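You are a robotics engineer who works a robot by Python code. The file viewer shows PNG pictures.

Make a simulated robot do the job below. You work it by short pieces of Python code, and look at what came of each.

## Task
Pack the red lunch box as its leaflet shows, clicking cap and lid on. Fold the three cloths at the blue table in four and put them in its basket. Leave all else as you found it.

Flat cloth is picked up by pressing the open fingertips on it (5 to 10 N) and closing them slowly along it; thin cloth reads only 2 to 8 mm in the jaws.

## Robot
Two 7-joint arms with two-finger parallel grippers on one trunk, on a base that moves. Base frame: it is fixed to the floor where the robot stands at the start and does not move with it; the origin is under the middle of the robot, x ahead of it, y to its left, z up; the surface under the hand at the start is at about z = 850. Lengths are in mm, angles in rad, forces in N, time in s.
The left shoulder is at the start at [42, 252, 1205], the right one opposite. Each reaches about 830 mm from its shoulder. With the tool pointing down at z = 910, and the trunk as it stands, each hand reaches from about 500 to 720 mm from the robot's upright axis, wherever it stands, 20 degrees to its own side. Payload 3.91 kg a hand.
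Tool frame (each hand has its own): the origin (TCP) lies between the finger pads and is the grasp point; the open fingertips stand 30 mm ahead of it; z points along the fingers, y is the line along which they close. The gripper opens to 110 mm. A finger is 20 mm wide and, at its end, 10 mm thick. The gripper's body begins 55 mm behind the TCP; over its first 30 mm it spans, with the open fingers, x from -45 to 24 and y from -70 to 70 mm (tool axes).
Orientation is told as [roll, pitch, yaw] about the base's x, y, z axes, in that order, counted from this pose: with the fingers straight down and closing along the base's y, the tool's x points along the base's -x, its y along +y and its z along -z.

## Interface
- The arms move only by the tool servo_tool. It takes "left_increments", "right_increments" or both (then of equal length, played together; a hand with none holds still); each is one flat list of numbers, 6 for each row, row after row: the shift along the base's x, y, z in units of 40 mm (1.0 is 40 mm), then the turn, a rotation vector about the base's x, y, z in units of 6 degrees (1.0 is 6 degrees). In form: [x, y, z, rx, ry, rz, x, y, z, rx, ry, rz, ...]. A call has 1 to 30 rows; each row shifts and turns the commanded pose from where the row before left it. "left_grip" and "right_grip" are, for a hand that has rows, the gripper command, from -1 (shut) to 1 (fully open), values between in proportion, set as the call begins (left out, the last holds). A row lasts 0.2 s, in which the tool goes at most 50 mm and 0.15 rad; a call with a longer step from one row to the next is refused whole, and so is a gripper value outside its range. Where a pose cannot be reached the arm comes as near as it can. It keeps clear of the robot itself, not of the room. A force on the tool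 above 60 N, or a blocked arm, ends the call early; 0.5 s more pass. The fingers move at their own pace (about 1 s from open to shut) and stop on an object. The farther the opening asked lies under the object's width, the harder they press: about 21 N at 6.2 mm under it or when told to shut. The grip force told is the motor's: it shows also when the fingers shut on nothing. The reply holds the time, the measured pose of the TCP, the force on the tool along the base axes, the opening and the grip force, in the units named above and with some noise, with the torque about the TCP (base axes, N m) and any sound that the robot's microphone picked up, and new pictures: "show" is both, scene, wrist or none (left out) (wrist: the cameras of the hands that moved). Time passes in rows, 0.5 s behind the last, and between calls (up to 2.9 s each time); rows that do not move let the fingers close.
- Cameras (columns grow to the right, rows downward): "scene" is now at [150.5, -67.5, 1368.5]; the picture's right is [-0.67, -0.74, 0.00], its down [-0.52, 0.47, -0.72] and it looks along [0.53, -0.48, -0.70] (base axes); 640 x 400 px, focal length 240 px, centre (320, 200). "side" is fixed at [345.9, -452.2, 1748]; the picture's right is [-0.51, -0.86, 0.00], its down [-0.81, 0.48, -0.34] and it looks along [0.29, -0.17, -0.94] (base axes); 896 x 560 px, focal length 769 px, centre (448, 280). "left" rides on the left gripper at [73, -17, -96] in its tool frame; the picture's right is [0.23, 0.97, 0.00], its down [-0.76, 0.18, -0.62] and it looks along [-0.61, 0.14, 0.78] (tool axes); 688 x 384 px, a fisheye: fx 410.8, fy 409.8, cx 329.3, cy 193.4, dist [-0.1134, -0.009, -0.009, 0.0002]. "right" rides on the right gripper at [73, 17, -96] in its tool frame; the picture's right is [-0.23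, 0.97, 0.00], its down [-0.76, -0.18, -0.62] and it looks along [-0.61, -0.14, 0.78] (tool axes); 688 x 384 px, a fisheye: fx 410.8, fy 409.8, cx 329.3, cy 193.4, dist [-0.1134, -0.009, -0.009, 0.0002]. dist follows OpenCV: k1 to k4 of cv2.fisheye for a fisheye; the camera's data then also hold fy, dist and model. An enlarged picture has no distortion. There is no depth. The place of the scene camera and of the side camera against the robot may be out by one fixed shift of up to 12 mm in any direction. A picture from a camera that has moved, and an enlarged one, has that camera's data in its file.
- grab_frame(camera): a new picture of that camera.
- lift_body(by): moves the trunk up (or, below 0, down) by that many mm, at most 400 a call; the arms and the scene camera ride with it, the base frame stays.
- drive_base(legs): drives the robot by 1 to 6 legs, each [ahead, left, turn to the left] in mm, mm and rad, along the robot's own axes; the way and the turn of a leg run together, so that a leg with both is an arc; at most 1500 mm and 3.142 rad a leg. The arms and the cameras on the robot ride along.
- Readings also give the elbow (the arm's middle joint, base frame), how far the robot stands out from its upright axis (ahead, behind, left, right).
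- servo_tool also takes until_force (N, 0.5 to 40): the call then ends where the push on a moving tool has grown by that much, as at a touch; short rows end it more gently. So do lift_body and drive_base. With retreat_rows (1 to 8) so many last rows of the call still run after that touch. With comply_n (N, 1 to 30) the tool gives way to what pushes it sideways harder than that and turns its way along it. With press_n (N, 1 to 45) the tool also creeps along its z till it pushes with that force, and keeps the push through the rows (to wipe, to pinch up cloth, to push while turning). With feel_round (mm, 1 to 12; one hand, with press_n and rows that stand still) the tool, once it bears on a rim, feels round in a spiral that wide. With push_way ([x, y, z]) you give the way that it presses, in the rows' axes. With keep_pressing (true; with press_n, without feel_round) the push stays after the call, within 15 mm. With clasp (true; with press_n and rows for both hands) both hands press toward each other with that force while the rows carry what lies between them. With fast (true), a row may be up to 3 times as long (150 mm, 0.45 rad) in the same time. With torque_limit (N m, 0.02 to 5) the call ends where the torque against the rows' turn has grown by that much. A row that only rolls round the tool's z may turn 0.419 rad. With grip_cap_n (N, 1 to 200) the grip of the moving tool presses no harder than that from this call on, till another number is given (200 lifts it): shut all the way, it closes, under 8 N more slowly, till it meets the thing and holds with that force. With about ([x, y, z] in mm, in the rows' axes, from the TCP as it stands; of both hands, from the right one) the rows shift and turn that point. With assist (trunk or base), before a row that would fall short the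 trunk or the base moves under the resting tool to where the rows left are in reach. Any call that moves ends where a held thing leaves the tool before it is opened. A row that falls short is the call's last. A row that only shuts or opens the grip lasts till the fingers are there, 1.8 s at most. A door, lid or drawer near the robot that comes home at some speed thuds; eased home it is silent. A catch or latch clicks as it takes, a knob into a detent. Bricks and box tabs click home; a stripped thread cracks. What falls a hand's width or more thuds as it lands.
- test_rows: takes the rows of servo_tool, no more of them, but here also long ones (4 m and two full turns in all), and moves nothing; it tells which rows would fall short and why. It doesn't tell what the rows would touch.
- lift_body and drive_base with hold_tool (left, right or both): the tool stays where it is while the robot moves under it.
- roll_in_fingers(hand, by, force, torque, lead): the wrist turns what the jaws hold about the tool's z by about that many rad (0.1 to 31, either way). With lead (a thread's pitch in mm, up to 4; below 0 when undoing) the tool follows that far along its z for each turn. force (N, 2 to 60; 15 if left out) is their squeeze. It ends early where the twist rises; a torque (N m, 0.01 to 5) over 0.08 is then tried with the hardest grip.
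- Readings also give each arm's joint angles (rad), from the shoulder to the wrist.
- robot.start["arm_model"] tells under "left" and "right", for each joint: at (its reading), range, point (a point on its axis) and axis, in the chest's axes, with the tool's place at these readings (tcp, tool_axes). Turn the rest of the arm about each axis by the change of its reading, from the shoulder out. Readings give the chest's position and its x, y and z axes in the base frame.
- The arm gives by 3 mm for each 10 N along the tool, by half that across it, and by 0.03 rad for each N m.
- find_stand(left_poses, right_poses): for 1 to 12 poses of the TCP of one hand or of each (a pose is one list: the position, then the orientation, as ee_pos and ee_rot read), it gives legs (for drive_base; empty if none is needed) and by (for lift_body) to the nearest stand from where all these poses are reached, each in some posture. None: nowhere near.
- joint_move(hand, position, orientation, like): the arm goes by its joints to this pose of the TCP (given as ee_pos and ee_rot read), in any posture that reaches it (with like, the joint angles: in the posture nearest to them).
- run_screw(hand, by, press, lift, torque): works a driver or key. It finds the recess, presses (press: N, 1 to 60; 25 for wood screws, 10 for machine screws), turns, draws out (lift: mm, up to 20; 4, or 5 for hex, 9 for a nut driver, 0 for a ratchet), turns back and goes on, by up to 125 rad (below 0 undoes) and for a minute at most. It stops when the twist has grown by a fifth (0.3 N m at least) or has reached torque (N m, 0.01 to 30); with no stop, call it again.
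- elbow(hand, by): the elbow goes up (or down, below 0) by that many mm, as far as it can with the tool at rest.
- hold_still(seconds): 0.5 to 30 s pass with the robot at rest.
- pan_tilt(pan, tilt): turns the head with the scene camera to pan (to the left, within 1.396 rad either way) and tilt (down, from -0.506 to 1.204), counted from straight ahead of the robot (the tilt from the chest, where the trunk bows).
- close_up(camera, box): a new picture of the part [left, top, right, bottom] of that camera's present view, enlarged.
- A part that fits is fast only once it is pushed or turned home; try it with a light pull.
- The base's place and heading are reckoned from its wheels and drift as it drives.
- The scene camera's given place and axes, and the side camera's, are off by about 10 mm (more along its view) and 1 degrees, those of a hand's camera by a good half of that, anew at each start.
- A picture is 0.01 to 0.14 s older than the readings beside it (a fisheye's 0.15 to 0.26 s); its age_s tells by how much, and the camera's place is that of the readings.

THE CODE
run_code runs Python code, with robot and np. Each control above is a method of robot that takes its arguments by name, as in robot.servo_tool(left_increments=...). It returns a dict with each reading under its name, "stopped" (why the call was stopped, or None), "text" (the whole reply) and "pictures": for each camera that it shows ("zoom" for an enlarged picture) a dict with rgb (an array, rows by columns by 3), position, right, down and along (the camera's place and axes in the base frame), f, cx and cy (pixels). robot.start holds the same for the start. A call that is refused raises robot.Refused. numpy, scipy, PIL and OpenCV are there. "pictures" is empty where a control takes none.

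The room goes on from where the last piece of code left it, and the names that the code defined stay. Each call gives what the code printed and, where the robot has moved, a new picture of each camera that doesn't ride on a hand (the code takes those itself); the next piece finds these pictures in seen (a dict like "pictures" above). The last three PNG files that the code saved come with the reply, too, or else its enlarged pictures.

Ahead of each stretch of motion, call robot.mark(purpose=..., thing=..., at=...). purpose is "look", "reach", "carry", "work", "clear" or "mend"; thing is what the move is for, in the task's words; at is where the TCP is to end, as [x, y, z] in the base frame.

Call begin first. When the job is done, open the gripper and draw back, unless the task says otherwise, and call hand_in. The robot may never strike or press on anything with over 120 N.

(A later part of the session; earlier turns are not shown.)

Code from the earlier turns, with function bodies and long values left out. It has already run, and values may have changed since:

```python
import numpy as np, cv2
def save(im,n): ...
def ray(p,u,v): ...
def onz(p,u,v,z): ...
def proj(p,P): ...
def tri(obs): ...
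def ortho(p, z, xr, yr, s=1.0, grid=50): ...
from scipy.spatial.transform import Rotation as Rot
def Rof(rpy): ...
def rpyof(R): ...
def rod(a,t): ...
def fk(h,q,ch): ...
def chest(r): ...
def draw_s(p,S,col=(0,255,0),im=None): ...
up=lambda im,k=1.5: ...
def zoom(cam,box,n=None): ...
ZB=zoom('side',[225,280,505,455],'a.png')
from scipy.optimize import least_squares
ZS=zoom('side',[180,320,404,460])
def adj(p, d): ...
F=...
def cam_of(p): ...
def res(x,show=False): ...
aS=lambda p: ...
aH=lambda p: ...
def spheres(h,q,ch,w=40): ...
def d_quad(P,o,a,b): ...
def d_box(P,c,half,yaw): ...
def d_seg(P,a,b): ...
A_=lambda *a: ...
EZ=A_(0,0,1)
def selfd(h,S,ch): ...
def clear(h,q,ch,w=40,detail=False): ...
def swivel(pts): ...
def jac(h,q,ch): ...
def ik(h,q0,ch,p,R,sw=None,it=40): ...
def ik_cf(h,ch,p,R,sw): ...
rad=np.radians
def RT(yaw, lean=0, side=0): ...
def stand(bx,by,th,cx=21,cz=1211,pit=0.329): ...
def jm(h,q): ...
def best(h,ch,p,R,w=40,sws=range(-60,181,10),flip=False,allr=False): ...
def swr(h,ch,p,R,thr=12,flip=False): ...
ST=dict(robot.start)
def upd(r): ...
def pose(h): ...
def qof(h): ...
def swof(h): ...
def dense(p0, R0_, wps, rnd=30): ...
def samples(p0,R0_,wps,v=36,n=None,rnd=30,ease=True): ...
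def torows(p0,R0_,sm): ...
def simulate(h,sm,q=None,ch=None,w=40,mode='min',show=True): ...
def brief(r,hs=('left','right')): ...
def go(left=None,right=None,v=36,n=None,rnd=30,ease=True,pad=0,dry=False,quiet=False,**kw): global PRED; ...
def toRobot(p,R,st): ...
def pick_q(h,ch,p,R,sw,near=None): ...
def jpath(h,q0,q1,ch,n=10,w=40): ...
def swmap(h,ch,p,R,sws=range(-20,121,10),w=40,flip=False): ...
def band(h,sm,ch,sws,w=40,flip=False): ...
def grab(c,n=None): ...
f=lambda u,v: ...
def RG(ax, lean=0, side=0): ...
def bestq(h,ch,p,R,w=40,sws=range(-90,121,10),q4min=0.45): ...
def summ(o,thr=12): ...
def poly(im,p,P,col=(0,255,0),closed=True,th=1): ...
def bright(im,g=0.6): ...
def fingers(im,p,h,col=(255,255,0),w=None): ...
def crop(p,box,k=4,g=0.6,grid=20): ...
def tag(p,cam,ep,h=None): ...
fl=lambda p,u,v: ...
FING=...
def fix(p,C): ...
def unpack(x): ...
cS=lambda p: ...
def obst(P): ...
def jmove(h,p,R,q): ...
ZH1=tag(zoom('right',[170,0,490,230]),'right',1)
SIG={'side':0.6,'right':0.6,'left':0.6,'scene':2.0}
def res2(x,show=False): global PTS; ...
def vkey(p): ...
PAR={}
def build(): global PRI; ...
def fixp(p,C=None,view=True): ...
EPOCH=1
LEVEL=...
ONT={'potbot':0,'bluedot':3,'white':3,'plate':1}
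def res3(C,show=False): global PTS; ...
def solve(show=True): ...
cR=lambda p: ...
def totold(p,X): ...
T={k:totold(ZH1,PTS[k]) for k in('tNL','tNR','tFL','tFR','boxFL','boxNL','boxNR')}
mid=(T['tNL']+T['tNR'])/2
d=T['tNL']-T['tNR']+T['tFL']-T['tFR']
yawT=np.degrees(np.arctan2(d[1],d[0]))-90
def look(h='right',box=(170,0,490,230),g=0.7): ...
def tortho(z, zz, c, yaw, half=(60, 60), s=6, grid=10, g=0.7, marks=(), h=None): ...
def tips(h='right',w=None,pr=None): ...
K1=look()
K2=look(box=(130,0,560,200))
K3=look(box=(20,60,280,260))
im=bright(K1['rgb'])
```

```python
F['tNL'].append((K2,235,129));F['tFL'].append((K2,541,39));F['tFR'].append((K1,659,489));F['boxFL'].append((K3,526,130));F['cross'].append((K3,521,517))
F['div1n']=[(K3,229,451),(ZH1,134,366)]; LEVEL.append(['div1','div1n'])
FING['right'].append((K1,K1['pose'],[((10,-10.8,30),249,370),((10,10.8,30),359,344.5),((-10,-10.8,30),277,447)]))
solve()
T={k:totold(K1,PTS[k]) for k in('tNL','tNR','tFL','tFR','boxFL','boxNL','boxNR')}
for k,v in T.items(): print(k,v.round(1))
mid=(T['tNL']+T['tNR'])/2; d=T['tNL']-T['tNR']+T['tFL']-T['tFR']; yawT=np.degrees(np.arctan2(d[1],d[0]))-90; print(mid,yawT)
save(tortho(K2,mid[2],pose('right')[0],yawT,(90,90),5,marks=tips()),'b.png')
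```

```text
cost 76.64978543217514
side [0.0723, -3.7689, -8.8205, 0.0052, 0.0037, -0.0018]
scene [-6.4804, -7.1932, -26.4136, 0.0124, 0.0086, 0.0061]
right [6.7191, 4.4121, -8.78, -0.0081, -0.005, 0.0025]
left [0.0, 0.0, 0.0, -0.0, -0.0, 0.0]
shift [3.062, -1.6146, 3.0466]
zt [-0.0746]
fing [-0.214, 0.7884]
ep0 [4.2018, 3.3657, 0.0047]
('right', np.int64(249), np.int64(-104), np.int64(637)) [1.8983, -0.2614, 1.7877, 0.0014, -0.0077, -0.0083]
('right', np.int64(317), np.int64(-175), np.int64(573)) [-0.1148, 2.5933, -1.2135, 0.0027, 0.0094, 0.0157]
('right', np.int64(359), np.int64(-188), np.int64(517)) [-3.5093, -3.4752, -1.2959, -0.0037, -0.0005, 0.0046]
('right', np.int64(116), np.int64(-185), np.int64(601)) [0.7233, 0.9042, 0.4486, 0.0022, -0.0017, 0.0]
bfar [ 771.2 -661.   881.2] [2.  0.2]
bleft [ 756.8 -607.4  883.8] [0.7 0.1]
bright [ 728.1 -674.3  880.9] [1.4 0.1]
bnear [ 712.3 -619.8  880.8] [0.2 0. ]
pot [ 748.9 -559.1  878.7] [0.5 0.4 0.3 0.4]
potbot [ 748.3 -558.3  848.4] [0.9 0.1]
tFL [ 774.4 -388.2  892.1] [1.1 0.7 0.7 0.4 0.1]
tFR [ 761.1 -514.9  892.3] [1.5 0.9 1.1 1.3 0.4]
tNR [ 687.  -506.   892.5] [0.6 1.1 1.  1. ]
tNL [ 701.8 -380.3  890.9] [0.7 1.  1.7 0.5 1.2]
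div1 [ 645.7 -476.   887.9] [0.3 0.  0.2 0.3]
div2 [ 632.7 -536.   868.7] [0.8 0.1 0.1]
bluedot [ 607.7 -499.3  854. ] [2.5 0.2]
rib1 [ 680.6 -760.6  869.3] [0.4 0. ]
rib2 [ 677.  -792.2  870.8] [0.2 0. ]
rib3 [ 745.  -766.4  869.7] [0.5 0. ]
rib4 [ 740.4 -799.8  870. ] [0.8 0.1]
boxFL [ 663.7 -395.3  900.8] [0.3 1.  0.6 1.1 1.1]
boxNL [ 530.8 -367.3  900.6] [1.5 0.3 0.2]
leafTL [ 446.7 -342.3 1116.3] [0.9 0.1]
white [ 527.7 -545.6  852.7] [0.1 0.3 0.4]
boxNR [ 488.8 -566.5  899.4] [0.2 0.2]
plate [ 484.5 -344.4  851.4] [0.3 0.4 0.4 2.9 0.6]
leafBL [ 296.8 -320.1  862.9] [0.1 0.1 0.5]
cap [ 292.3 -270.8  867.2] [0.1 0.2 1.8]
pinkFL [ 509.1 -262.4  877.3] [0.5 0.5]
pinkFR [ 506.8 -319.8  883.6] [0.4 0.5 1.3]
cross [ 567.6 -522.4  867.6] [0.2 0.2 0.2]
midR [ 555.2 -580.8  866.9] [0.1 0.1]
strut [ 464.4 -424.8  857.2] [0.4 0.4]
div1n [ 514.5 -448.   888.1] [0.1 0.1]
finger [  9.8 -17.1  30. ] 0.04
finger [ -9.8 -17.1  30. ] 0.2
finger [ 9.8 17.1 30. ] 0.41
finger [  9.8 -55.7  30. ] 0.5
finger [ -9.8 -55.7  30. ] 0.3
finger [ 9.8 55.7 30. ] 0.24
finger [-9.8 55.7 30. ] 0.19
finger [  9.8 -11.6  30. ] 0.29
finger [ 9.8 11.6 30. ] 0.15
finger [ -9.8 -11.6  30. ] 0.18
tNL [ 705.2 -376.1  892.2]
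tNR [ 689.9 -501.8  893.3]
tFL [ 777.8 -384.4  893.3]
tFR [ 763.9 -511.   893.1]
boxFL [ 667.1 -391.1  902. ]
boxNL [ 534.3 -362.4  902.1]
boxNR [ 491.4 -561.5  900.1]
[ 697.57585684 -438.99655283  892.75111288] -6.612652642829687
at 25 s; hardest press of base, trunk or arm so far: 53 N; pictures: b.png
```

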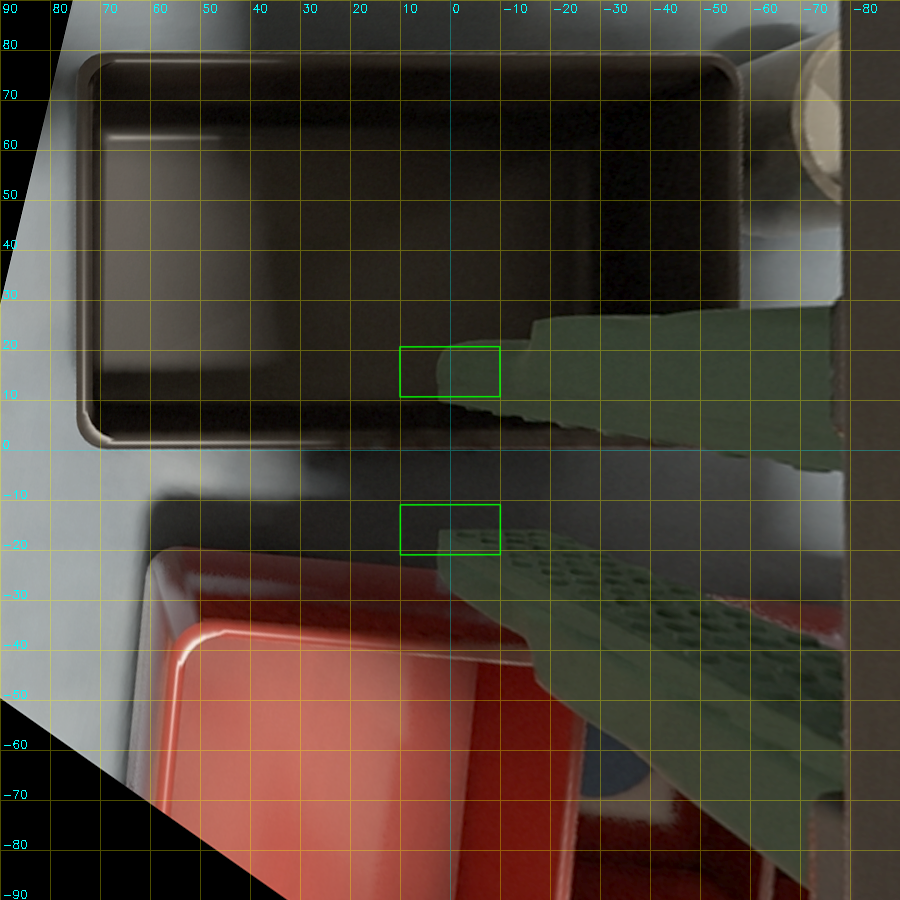

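```python
def dirv(a): return A_(np.cos(rad(a)),np.sin(rad(a)),0)
p0,_=pose('right'); g=p0+dirv(yawT)*1.8+dirv(yawT+90)*9.0; g[2]=914.5; print(g)
r=go(right=[(g+A_(0,0,14),RT(yawT-90)),(g,None)],v=14,rnd=6,until_force=6)
def grip(h,val,cap=None,n=1,**kw):
    a={h+'_increments':[0.]*6*n,h+'_grip':val}
    if cap: a['grip_cap_n']=cap
    r=upd(robot.servo_tool(**a,**kw)); brief(r,(h,)); return r
r=grip('right',-1)
K4=look(box=(130,0,560,200)); save(bright(K4['rgb'],0.8),'a.png')
```

```text
[ 696.22443388 -438.56715549  914.5       ]
t 26.1 stopped: None
  right [696.7, -438.0, 915.5] [ -0.2  -0.4 -97. ] w 21.6 gf 0.1 F [0.0, 0.0, 0.1] T [-0.01, 0.01, 0.0] sw 34 [-0.37  2.04 -0.18  1.35 -0.84  0.85 -1.23] {'wall': 41, 'dark': 23}
  * right joints allow a turn about the tool's z of : [5.061, -1.92]
  * hardest press of base, trunk or arm so far : 53 N
  * stops so far : 2
t 26.6 stopped: None
  right [696.6, -438.0, 916.0] [  0.4  -0.6 -97. ] w 2.3 gf 21.0 F [0.0, 0.0, 1.3] T [-0.01, -0.11, 0.03] sw 34 [-0.36  2.04 -0.19  1.36 -0.85  0.83 -1.22] {'wall': 42, 'dark': 24}
  * left_mean force : [0.28, 0.07, -0.18]
  * right_mean force : [0.04, -0.07, 0.56]
  * right joints allow a turn about the tool's z of : [5.061, -1.92]
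  * hardest press of base, trunk or arm so far : 53 N
  * stops so far : 2
at 27 s; hardest press of base, trunk or arm so far: 53 N; pictures: scene, side, a.png
```

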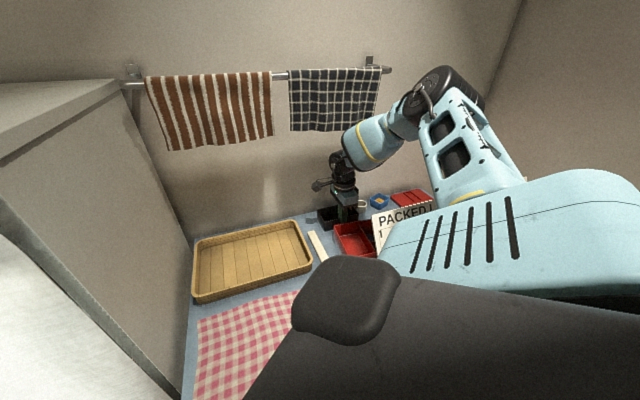

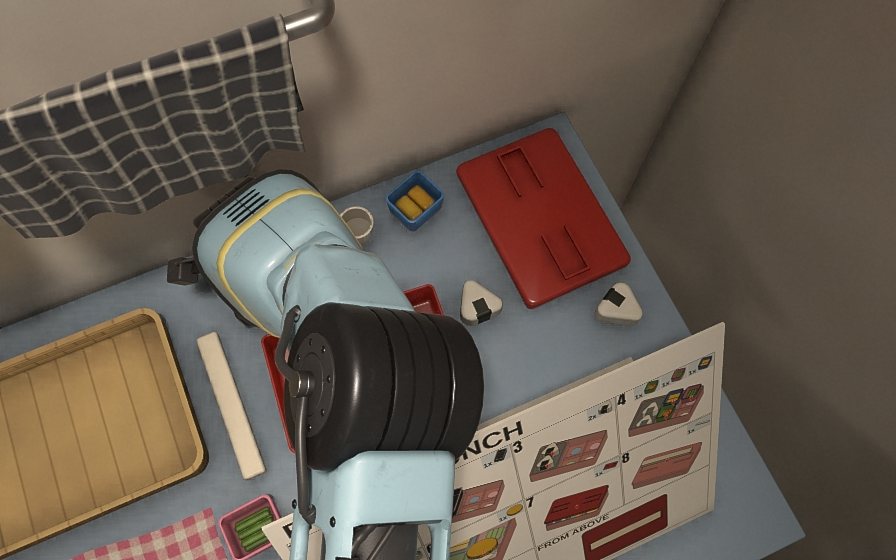

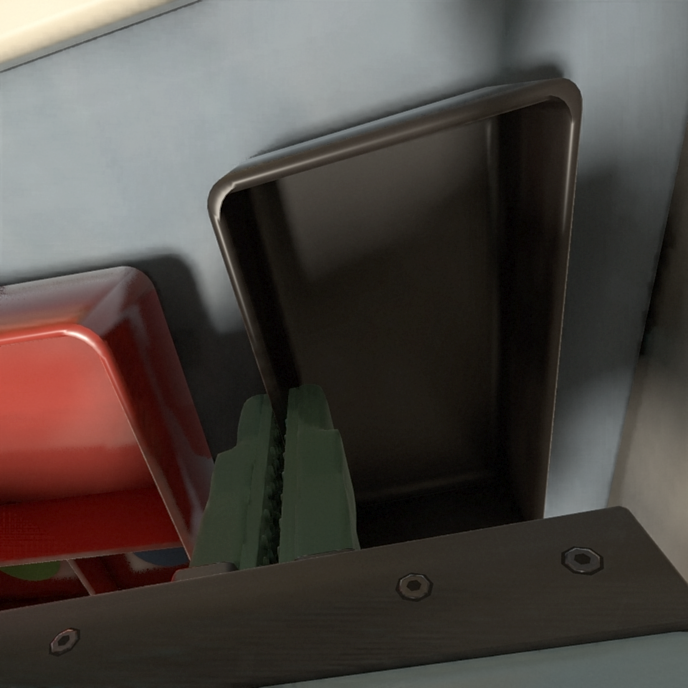

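```python
BY=-12.2
robot.mark(purpose='carry',thing='black tray into the red lunch box',at=[584,-454,918])
p0,_=pose('right')
WP=[(p0+A_(-2,0,40),None),(A_(682,-441,982),RT(-92)),(A_(584.5,-453.5,980),RT(BY))]
sm=samples(*pose('right'),WP,v=34,rnd=18); simulate('right',sm,w=3)
r=go(right=WP,v=34,rnd=18,pad=1)
K5=look(box=(130,0,560,200)); save(bright(K5['rgb'],0.8),'a.png')
```

```text
0 [ 696. -438.  933.] ok sw 34 [-0.29  2.05 -0.24  1.38 -0.85  0.86 -1.22] {'wall': 43, 'rail': 76, 'dark': 17}
1 [ 690. -439.  965.] ok sw 36 [-0.14  2.08 -0.32  1.43 -0.86  0.91 -1.24] {'wall': 48, 'rail': 61, 'dark': -11}
2 [ 679. -441.  982.] ok sw 38 [-0.02  2.08 -0.4   1.48 -0.88  0.94 -1.33] {'wall': 56, 'rail': 63, 'dark': -18}
3 [ 671. -442.  982.] ok sw 39 [ 0.03  2.08 -0.43  1.52 -0.91  0.93 -1.42] {'wall': 63, 'rail': 69, 'dark': -11}
4 [ 663. -443.  982.] ok sw 40 [ 0.08  2.07 -0.47  1.55 -0.93  0.93 -1.51] {'wall': 69, 'rail': 75, 'dark': -4}
5 [ 655. -444.  981.] ok sw 41 [ 0.13  2.07 -0.51  1.59 -0.96  0.93 -1.6 ] {'wall': 77, 'dark': 3}
6 [ 648. -445.  981.] ok sw 41 [ 0.18  2.07 -0.55  1.62 -0.98  0.92 -1.7 ] {'dark': 10}
7 [ 640. -446.  981.] ok sw 42 [ 0.22  2.07 -0.58  1.65 -1.    0.92 -1.79] {'dark': 18}
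8 [ 632. -447.  981.] ok sw 42 [ 0.27  2.07 -0.62  1.68 -1.02  0.91 -1.89] {'dark': 25}
9 [ 624. -448.  981.] ok sw 42 [ 0.31  2.08 -0.66  1.72 -1.04  0.91 -1.98] {'dark': 32}
10 [ 616. -449.  981.] ok sw 43 [ 0.35  2.08 -0.7   1.75 -1.05  0.9  -2.08] {'dark': 40}
11 [ 609. -450.  980.] ok sw 43 [ 0.39  2.09 -0.73  1.78 -1.07  0.89 -2.18] {'dark': 47}
12 [ 601. -451.  980.] ok sw 43 [ 0.43  2.1  -0.77  1.81 -1.09  0.89 -2.28] {'leaf': 75, 'dark': 55}
13 [ 593. -452.  980.] ok sw 43 [ 0.46  2.1  -0.8   1.83 -1.1   0.88 -2.38] {'leaf': 64, 'dark': 62}
14 [ 587. -453.  980.] ok sw 43 [ 0.49  2.11 -0.83  1.86 -1.11  0.87 -2.46] {'leaf': 56, 'dark': 68}
15 [ 584. -454.  980.] ok sw 43 [ 0.5   2.11 -0.84  1.87 -1.12  0.87 -2.49] {'leaf': 53, 'dark': 70}
t 30.1 stopped: None
  right [584.6, -453.5, 978.6] [ -0.4   0.2 -12.1] w 2.3 gf 20.5 F [0.0, -0.1, -0.8] T [-0.01, 0.02, 0.0] sw 43 [ 0.48  2.11 -0.83  1.87 -1.12  0.87 -2.49] {'leaf': 53, 'dark': 70}
  * right joints allow a turn about the tool's z of : [6.283, -0.524]
  * hardest press of base, trunk or arm so far : 53 N
  * stops so far : 2
at 30 s; hardest press of base, trunk or arm so far: 53 N; pictures: scene, side, a.png
```

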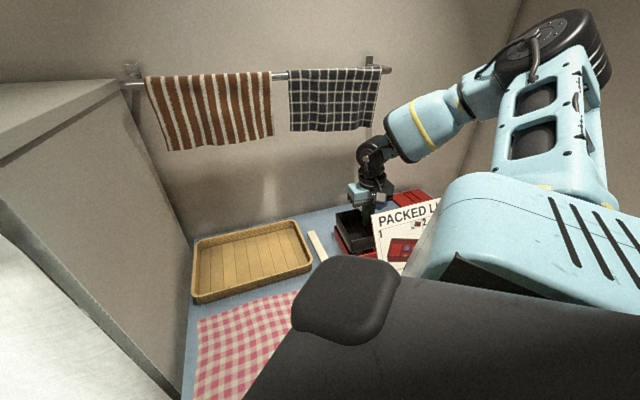

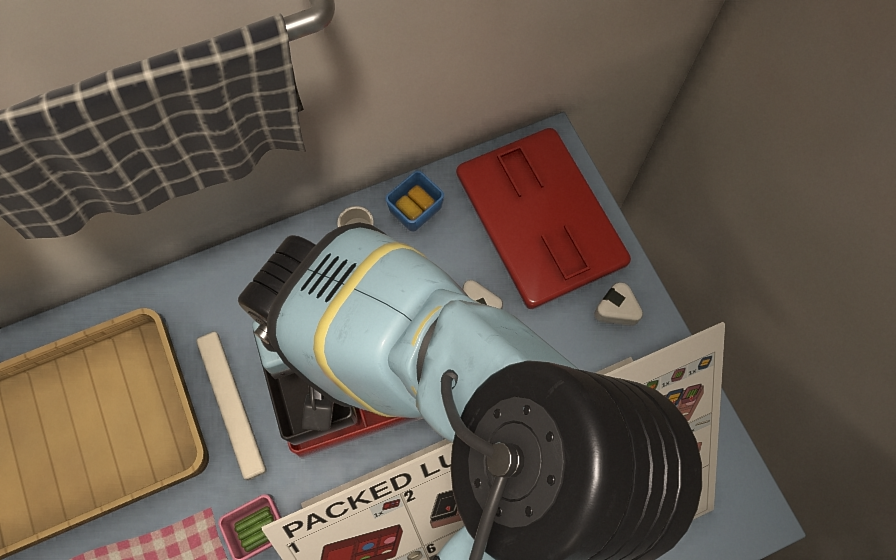

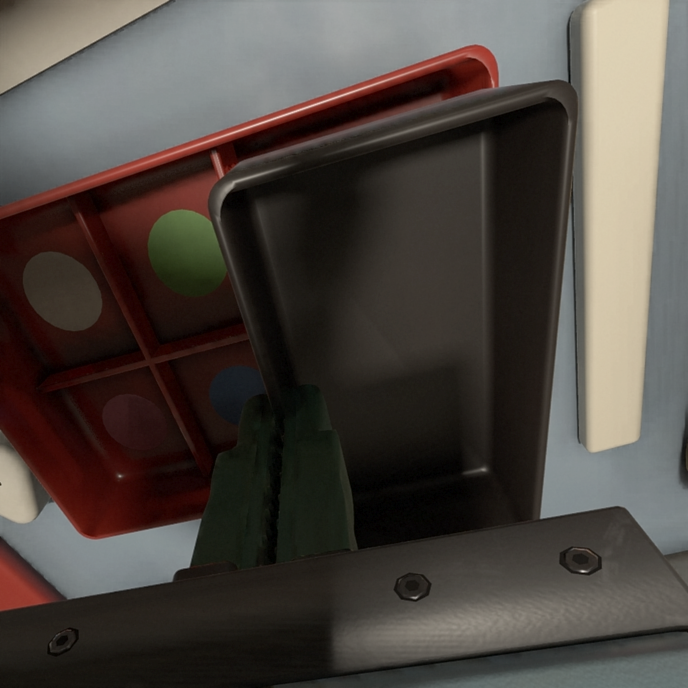

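```python
K5=look(box=(130,0,560,200))
F['boxNL'].append((K5,489,54));F['cross'].append((K5,152,358));F['midR'].append((K5,41,387));F['white'].append((K5,62.5,291));F['div1n'].append((K5,215,153))
F['pinkdot']=[(ZB,615.5,159.5),(K5,133,421)];ONT['pinkdot']=3
F['boxFR']=[(ZB,659,18),(K5,88,534)];LEVEL[3].append('boxFR')
solve(False)
T={k:totold(K5,PTS[k]) for k in('boxFL','boxNL','boxNR','boxFR','div1','div1n','white','cross')}
for k,v in T.items(): print(k,v.round(1),PTS[k].round(1))
p0,_=pose('right'); zb=np.mean([T[k][2] for k in('boxNL','boxNR','boxFL')])
save(tortho(K5,zb,p0,BY,(80,90),5,marks=tips()),'a.png'); save(tortho(K5,p0[2]-21,p0,BY,(80,90),5,marks=tips()),'b.png');save(bright(K5['rgb'],0.8),'c.png')
```

```text
cost 83.64928899702561
side [-1.5716, -3.8337, -8.9165, 0.0052, 0.0042, -0.004]
scene [-6.0874, -7.8429, -26.511, 0.0121, 0.0083, 0.0058]
right [6.958, 4.5451, -8.7168, -0.0072, -0.0065, 0.0023]
left [0.0, 0.0, 0.0, 0.0, -0.0, -0.0]
shift [3.0729, -1.7791, 2.4222]
zt [0.7986]
fing [-0.2229, 0.787]
ep0 [4.0269, 3.1003, 0.0065]
('right', np.int64(249), np.int64(-104), np.int64(637)) [2.0504, -0.091, 1.9717, 0.0012, -0.0074, -0.0055]
('right', np.int64(317), np.int64(-175), np.int64(573)) [-0.4023, 2.6137, -1.0962, 0.0047, 0.0083, 0.0193]
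('right', np.int64(359), np.int64(-188), np.int64(517)) [-3.6667, -2.7982, -1.3218, -0.0026, -0.0008, 0.0078]
('right', np.int64(258), np.int64(-210), np.int64(537)) [0.2303, -0.5322, -0.3327, -0.0018, -0.0017, -0.0066]
('right', np.int64(116), np.int64(-185), np.int64(601)) [0.7352, 0.9377, 0.4879, 0.0023, -0.0018, 0.0001]
boxFL [ 663.1 -392.7  901.1] [ 663.7 -394.5  901. ]
boxNL [ 529.7 -365.7  901.5] [ 530.6 -366.6  901.1]
boxNR [ 489.8 -565.1  900. ] [ 489.3 -565.8  899.9]
boxFR [ 623.4 -592.4  900. ] [ 622.8 -594.   900.2]
div1 [ 645.8 -473.4  888.1] [ 645.9 -475.1  888.1]
div1n [ 514.8 -447.   888.9] [ 515.2 -447.8  888.6]
white [ 528.3 -543.9  853.4] [ 528.  -544.9  853.3]
cross [ 568.2 -520.4  867.6] [ 568.1 -521.6  867.5]
at 30 s; hardest press of base, trunk or arm so far: 53 N; pictures: a.png, b.png, c.png
```

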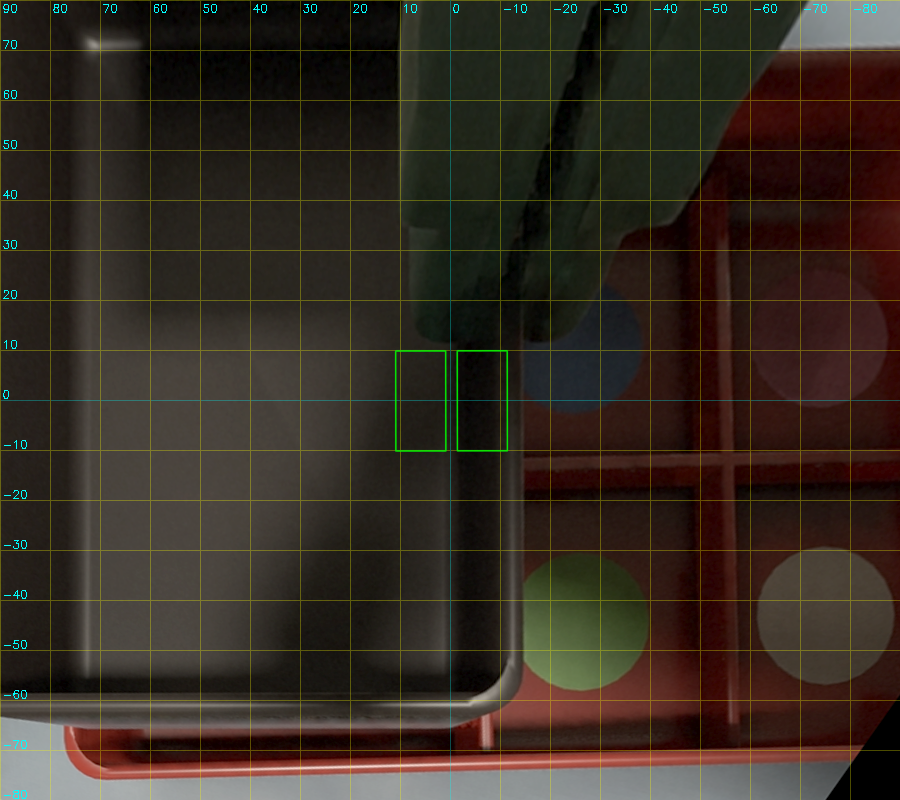

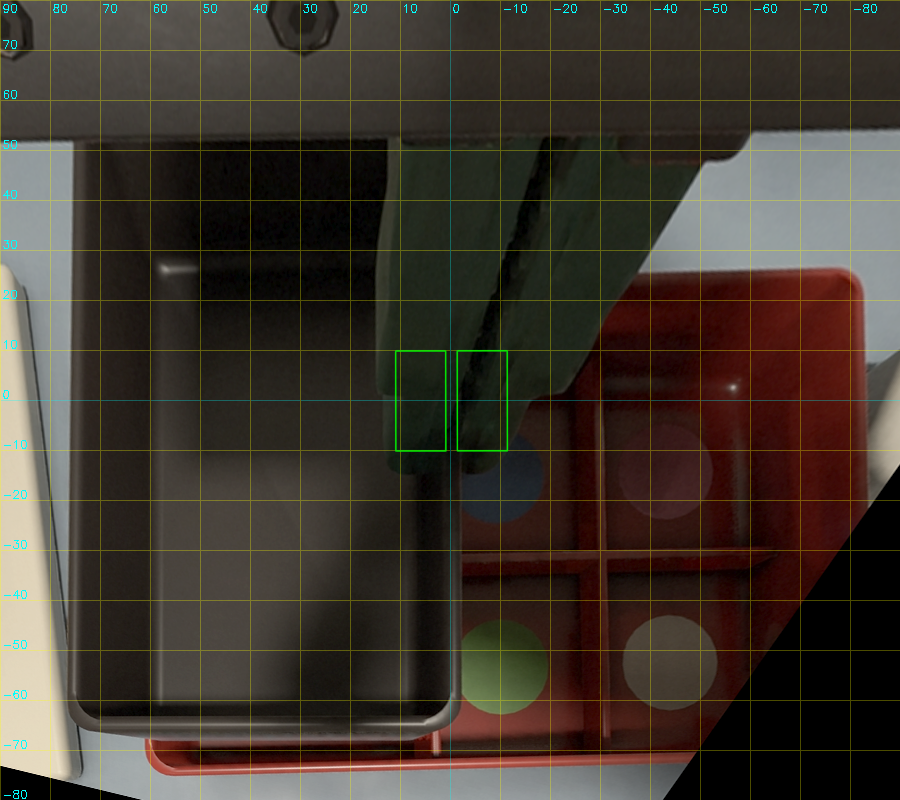

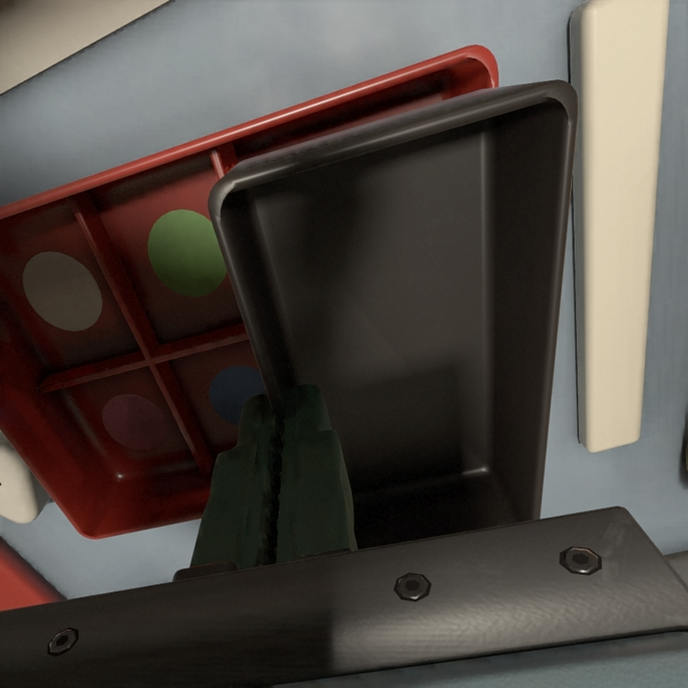

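```python
p0,Rc=pose('right'); g=p0+dirv(BY)*-2.1+dirv(BY+90)*-2.4
Rg=rod(dirv(-10.8),rad(1.8))@RT(-10.4)
r=go(right=[(A_(g[0],g[1],972),Rg),(A_(g[0],g[1],916),None)],v=10,rnd=3,until_force=3)
K6=look(box=(130,0,560,200)); save(bright(K6['rgb'],0.8),'a.png')
```

```text
t 31.7 stopped: stopped in row 4 (right hand): the force on the tool changed by as much as was asked; the commanded pose now lies on the row's line, as far along as the tool got
  right [581.7, -455.5, 963.8] [  1.7   0.3 -10.4] w 2.3 gf 21.7 F [0.1, 0.0, -0.7] T [-0.02, 0.03, 0.0] sw 44 [ 0.51  2.08 -0.88  1.86 -1.11  0.84 -2.55] {'leaf': 57, 'dark': 75}
  * right joints allow a turn about the tool's z of : [6.283, -0.524]
  * hardest press of base, trunk or arm so far : 53 N
  * stops so far : 2
  * stopped in row 4 (right hand) : the force on the tool changed by as much as was asked; the commanded pose now lies on the row's line, as far along as the tool got
at 32 s; hardest press of base, trunk or arm so far: 53 N; pictures: scene, side, a.png
```

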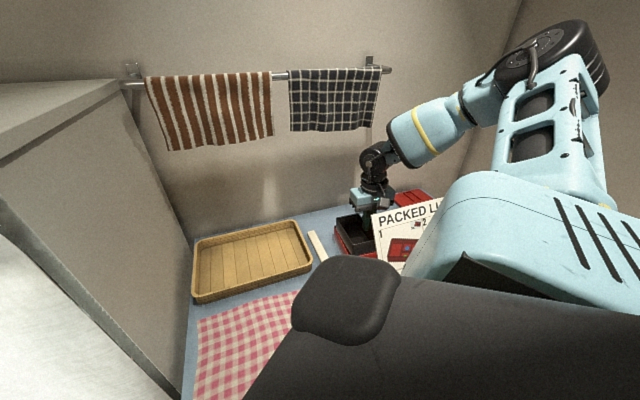

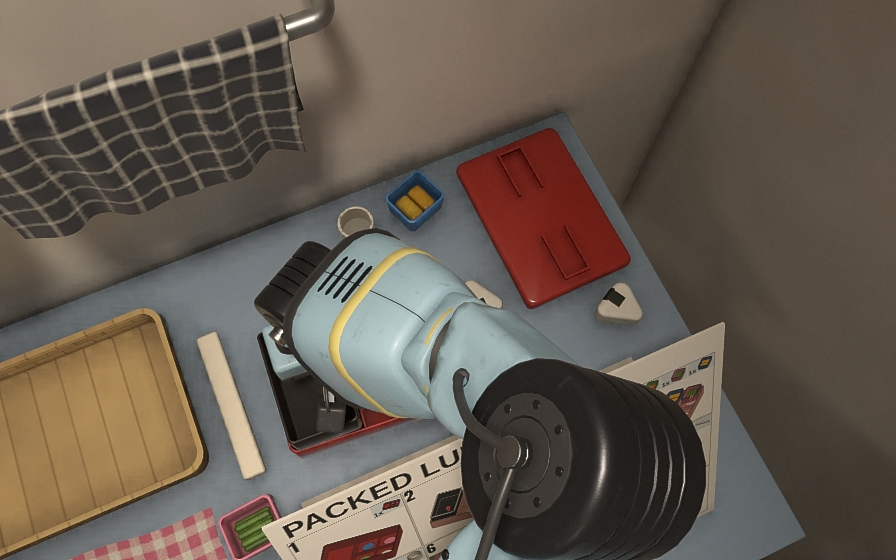

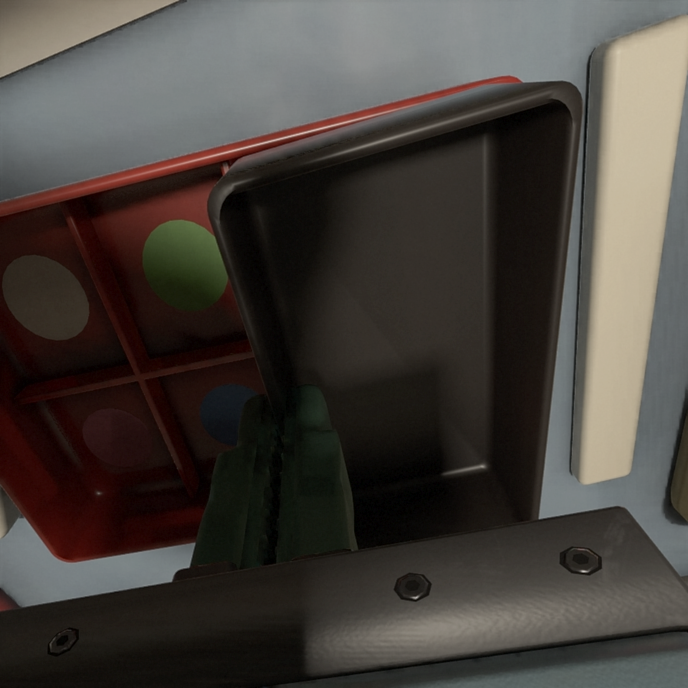

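```python
K6=look(box=(130,0,560,200)); p0,Rc=pose('right')
save(tortho(K6,901,p0,-10.8,(85,90),5,marks=tips(),g=0.6),'a.png'); save(tortho(K6,p0[2]-21,p0,-10.8,(85,90),5,marks=tips(),g=0.6),'b.png')
z=zoom('side',[235,320,395,470]); save(bright(z['rgb'],0.7),'c.png')
```

```text
at 32 s; hardest press of base, trunk or arm so far: 53 N; pictures: a.png, b.png, c.png
```

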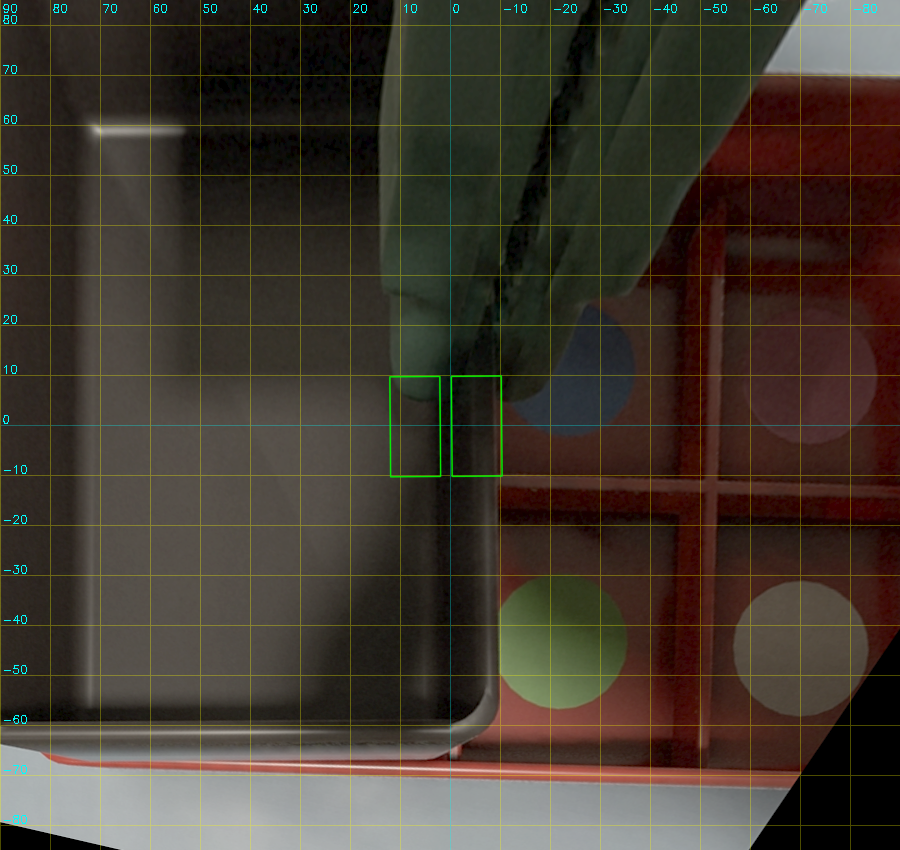

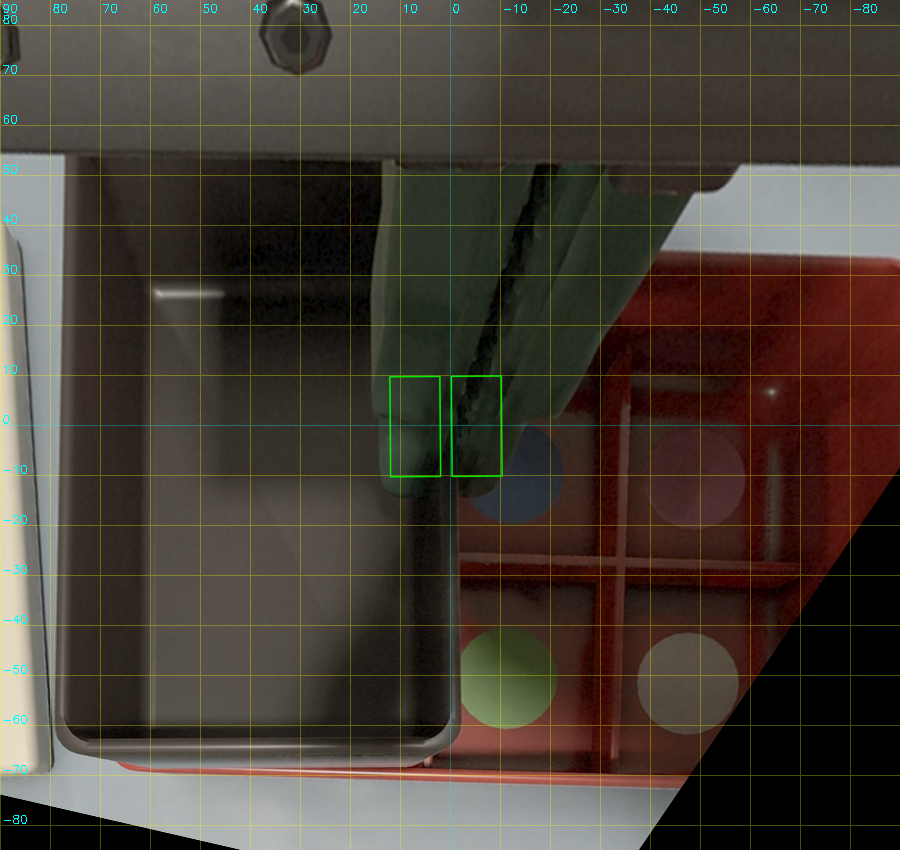

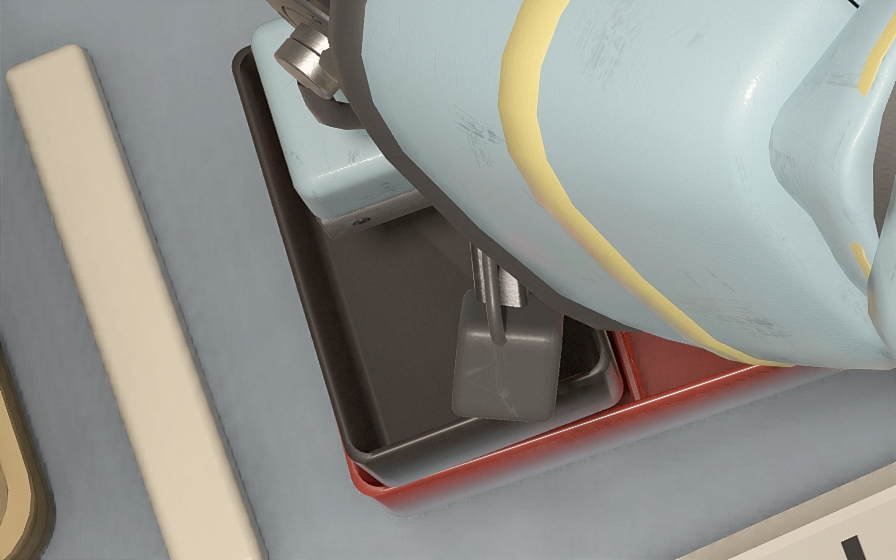

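```python
z=zoom('scene',[310,195,416,262]); save(bright(z['rgb'],0.7),'a.png')
z=zoom('left',[130,215,290,315]); save(bright(z['rgb'][::-1,::-1],0.7),'b.png')
```

```text
at 32 s; hardest press of base, trunk or arm so far: 53 N; pictures: a.png, b.png
```

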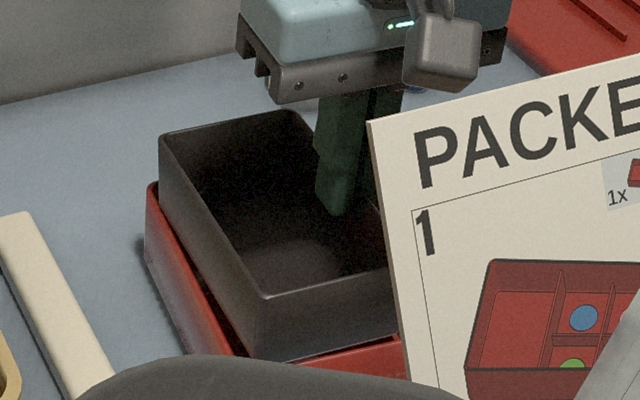

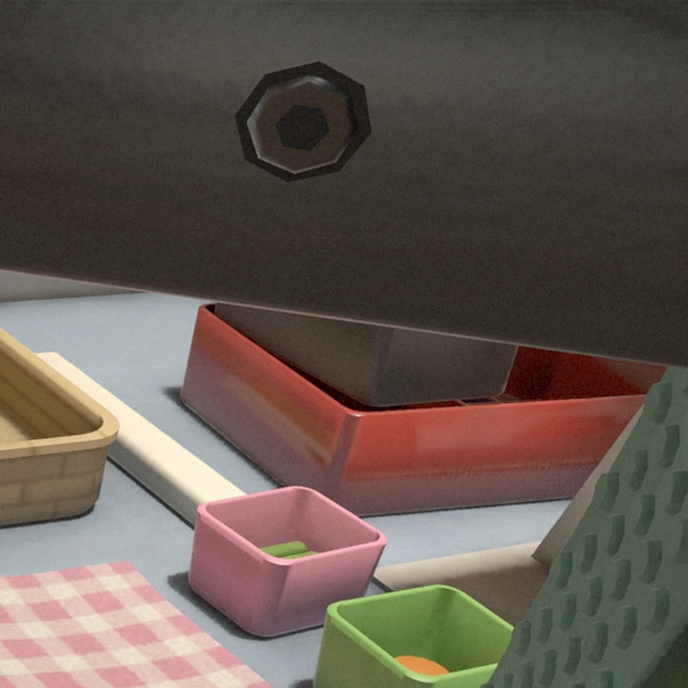

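```python
Sn=tag(zoom('side',[180,320,404,460]),'side',1)
a=tortho(ZS,901,[540,-400],BY,(50,70),6); b=tortho(Sn,901,[540,-400],BY,(50,70),6); save(np.vstack([a,b]),'a.png')
a=tortho(K5,862,[620,-325],-7,(110,30),4); b=tortho(K6,862,[620,-325],-7,(110,30),4); c=tortho(K2,862,[620,-325],-7,(110,30),4);d=tortho(ZS,862,[620,-325],-7,(110,30),4); save(np.hstack([a,b,c,d]),'b.png')
for K in(K5,K6): print(K['position'],K['along'],K['right'],K['age_s'],K['pose'][0],np.degrees(rpyof(K['pose'][1])), K['pose'][1].T@(K['position']-K['pose'][0]))
```

```text
[ 516.9 -420.5 1074. ] [ 0.5605 -0.2719 -0.7823] [ 0.4282  0.9036 -0.0073] 0.223 [ 584.6 -453.5  978.6] [ -0.40107046   0.17188734 -12.08940948] [ 73.39586593  17.4224846  -95.30453239]
[ 513.  -428.  1059.9] [ 0.5718 -0.2268 -0.7885] [0.4001 0.9161 0.0265] 0.227 [ 581.7 -455.5  963.8] [  1.71887339   0.34377468 -10.37053609] [ 73.10338611  17.54670454 -95.17960968]
at 32 s; hardest press of base, trunk or arm so far: 53 N; pictures: a.png, b.png
```

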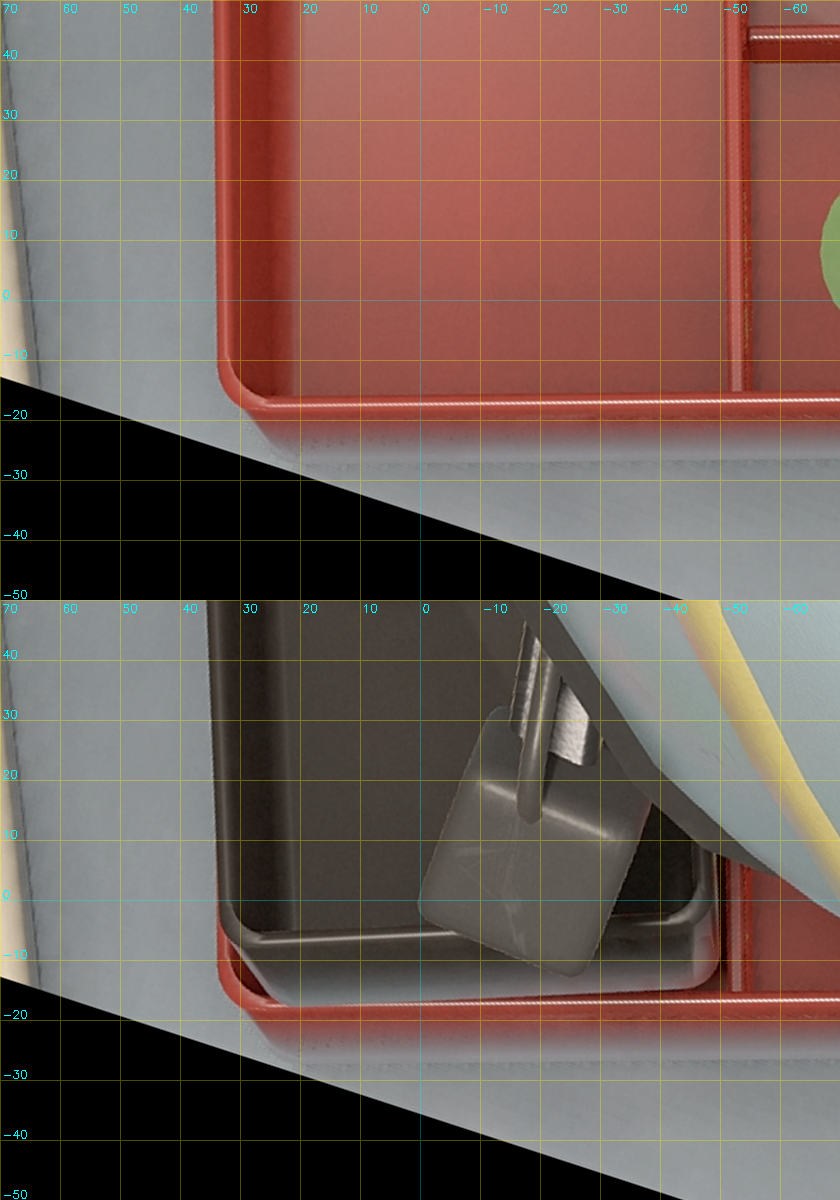

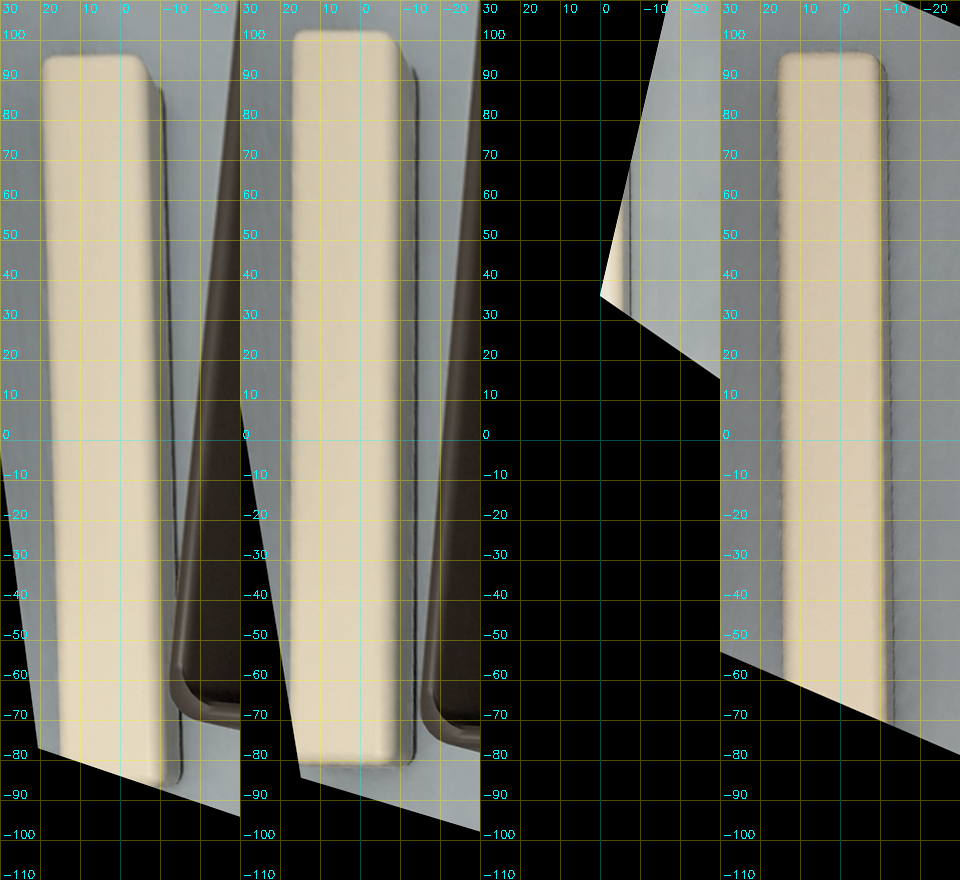

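```python
p0,Rc=pose('right'); g=p0+dirv(BY)*2.5+dirv(BY+90)*-0.2
Rg=rod(dirv(-11),rad(1.2))@RT(-11.6)
r=go(right=[(A_(g[0],g[1],965),Rg),(A_(g[0],g[1],963),Rg),(A_(g[0],g[1],916),None)],v=7,rnd=1,until_force=3.5)
K7=look(box=(130,0,560,200)); save(bright(K7['rgb'],0.8),'a.png')
```

```text
t 33.1 stopped: stopped in row 4 (right hand): the force on the tool changed by as much as was asked; the commanded pose now lies on the row's line, as far along as the tool got
  right [583.6, -456.5, 961.2] [  1.6   0.1 -11.3] w 2.3 gf 21.0 F [0.0, -0.1, -0.7] T [-0.02, 0.02, 0.0] sw 44 [ 0.51  2.08 -0.88  1.85 -1.12  0.83 -2.53] {'leaf': 60, 'dark': 74}
  * right joints allow a turn about the tool's z of : [6.283, -0.524]
  * hardest press of base, trunk or arm so far : 53 N
  * stops so far : 2
  * stopped in row 4 (right hand) : the force on the tool changed by as much as was asked; the commanded pose now lies on the row's line, as far along as the tool got
at 33 s; hardest press of base, trunk or arm so far: 53 N; pictures: scene, side, a.png
```

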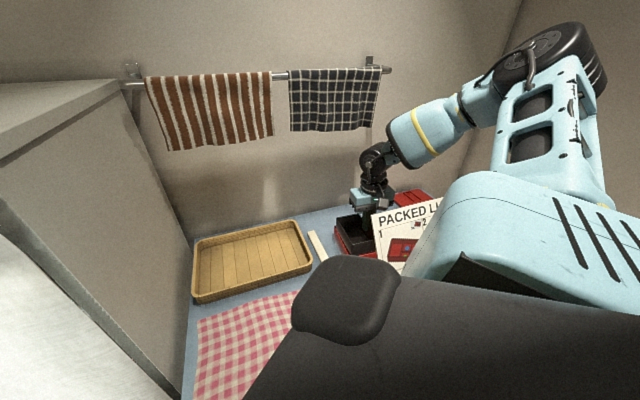

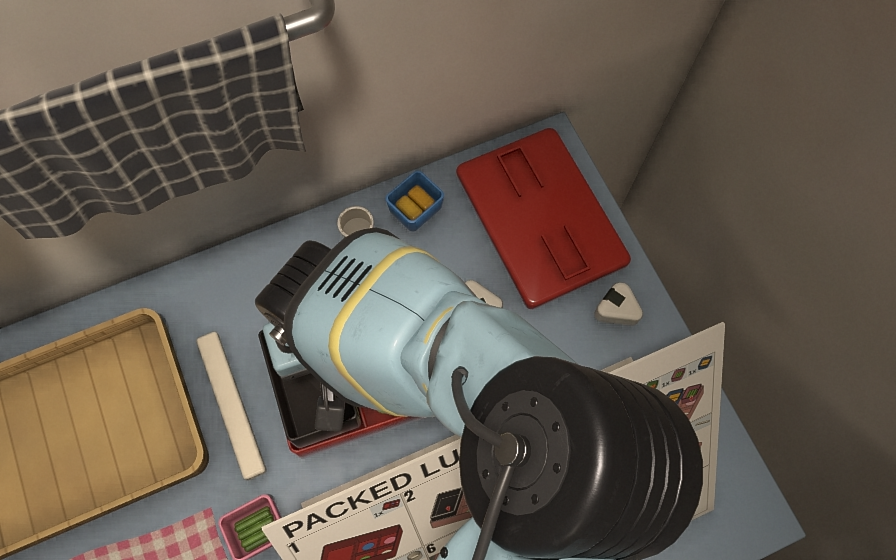

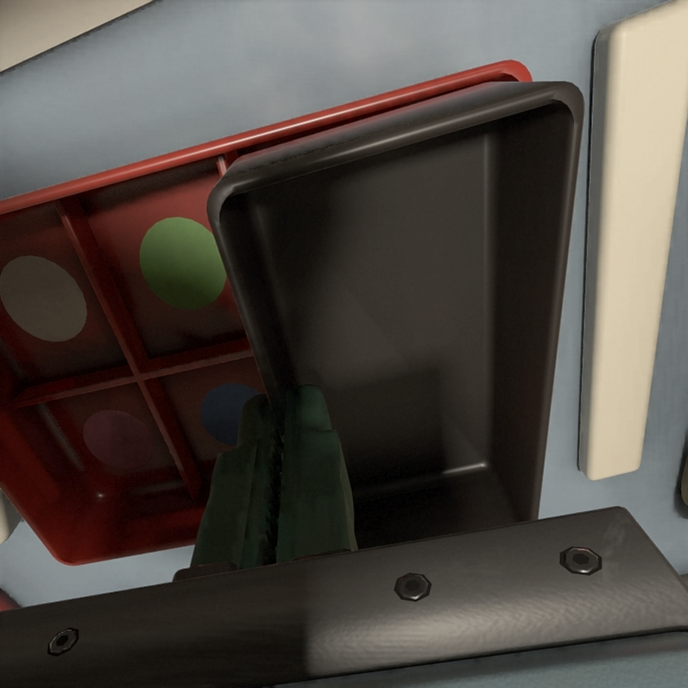

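```python
K7=look(box=(130,0,560,200)); p0,Rc=pose('right')
save(tortho(K7,901,p0,-11.6,(85,95),5,marks=tips(),g=0.6),'a.png')
z=zoom('scene',[325,200,395,262]); save(bright(z['rgb'],0.6),'b.png')
z=zoom('left',[180,245,250,295]); save(bright(z['rgb'][::-1,::-1],0.7),'c.png')
```

```text
at 33 s; hardest press of base, trunk or arm so far: 53 N; pictures: a.png, b.png, c.png
```

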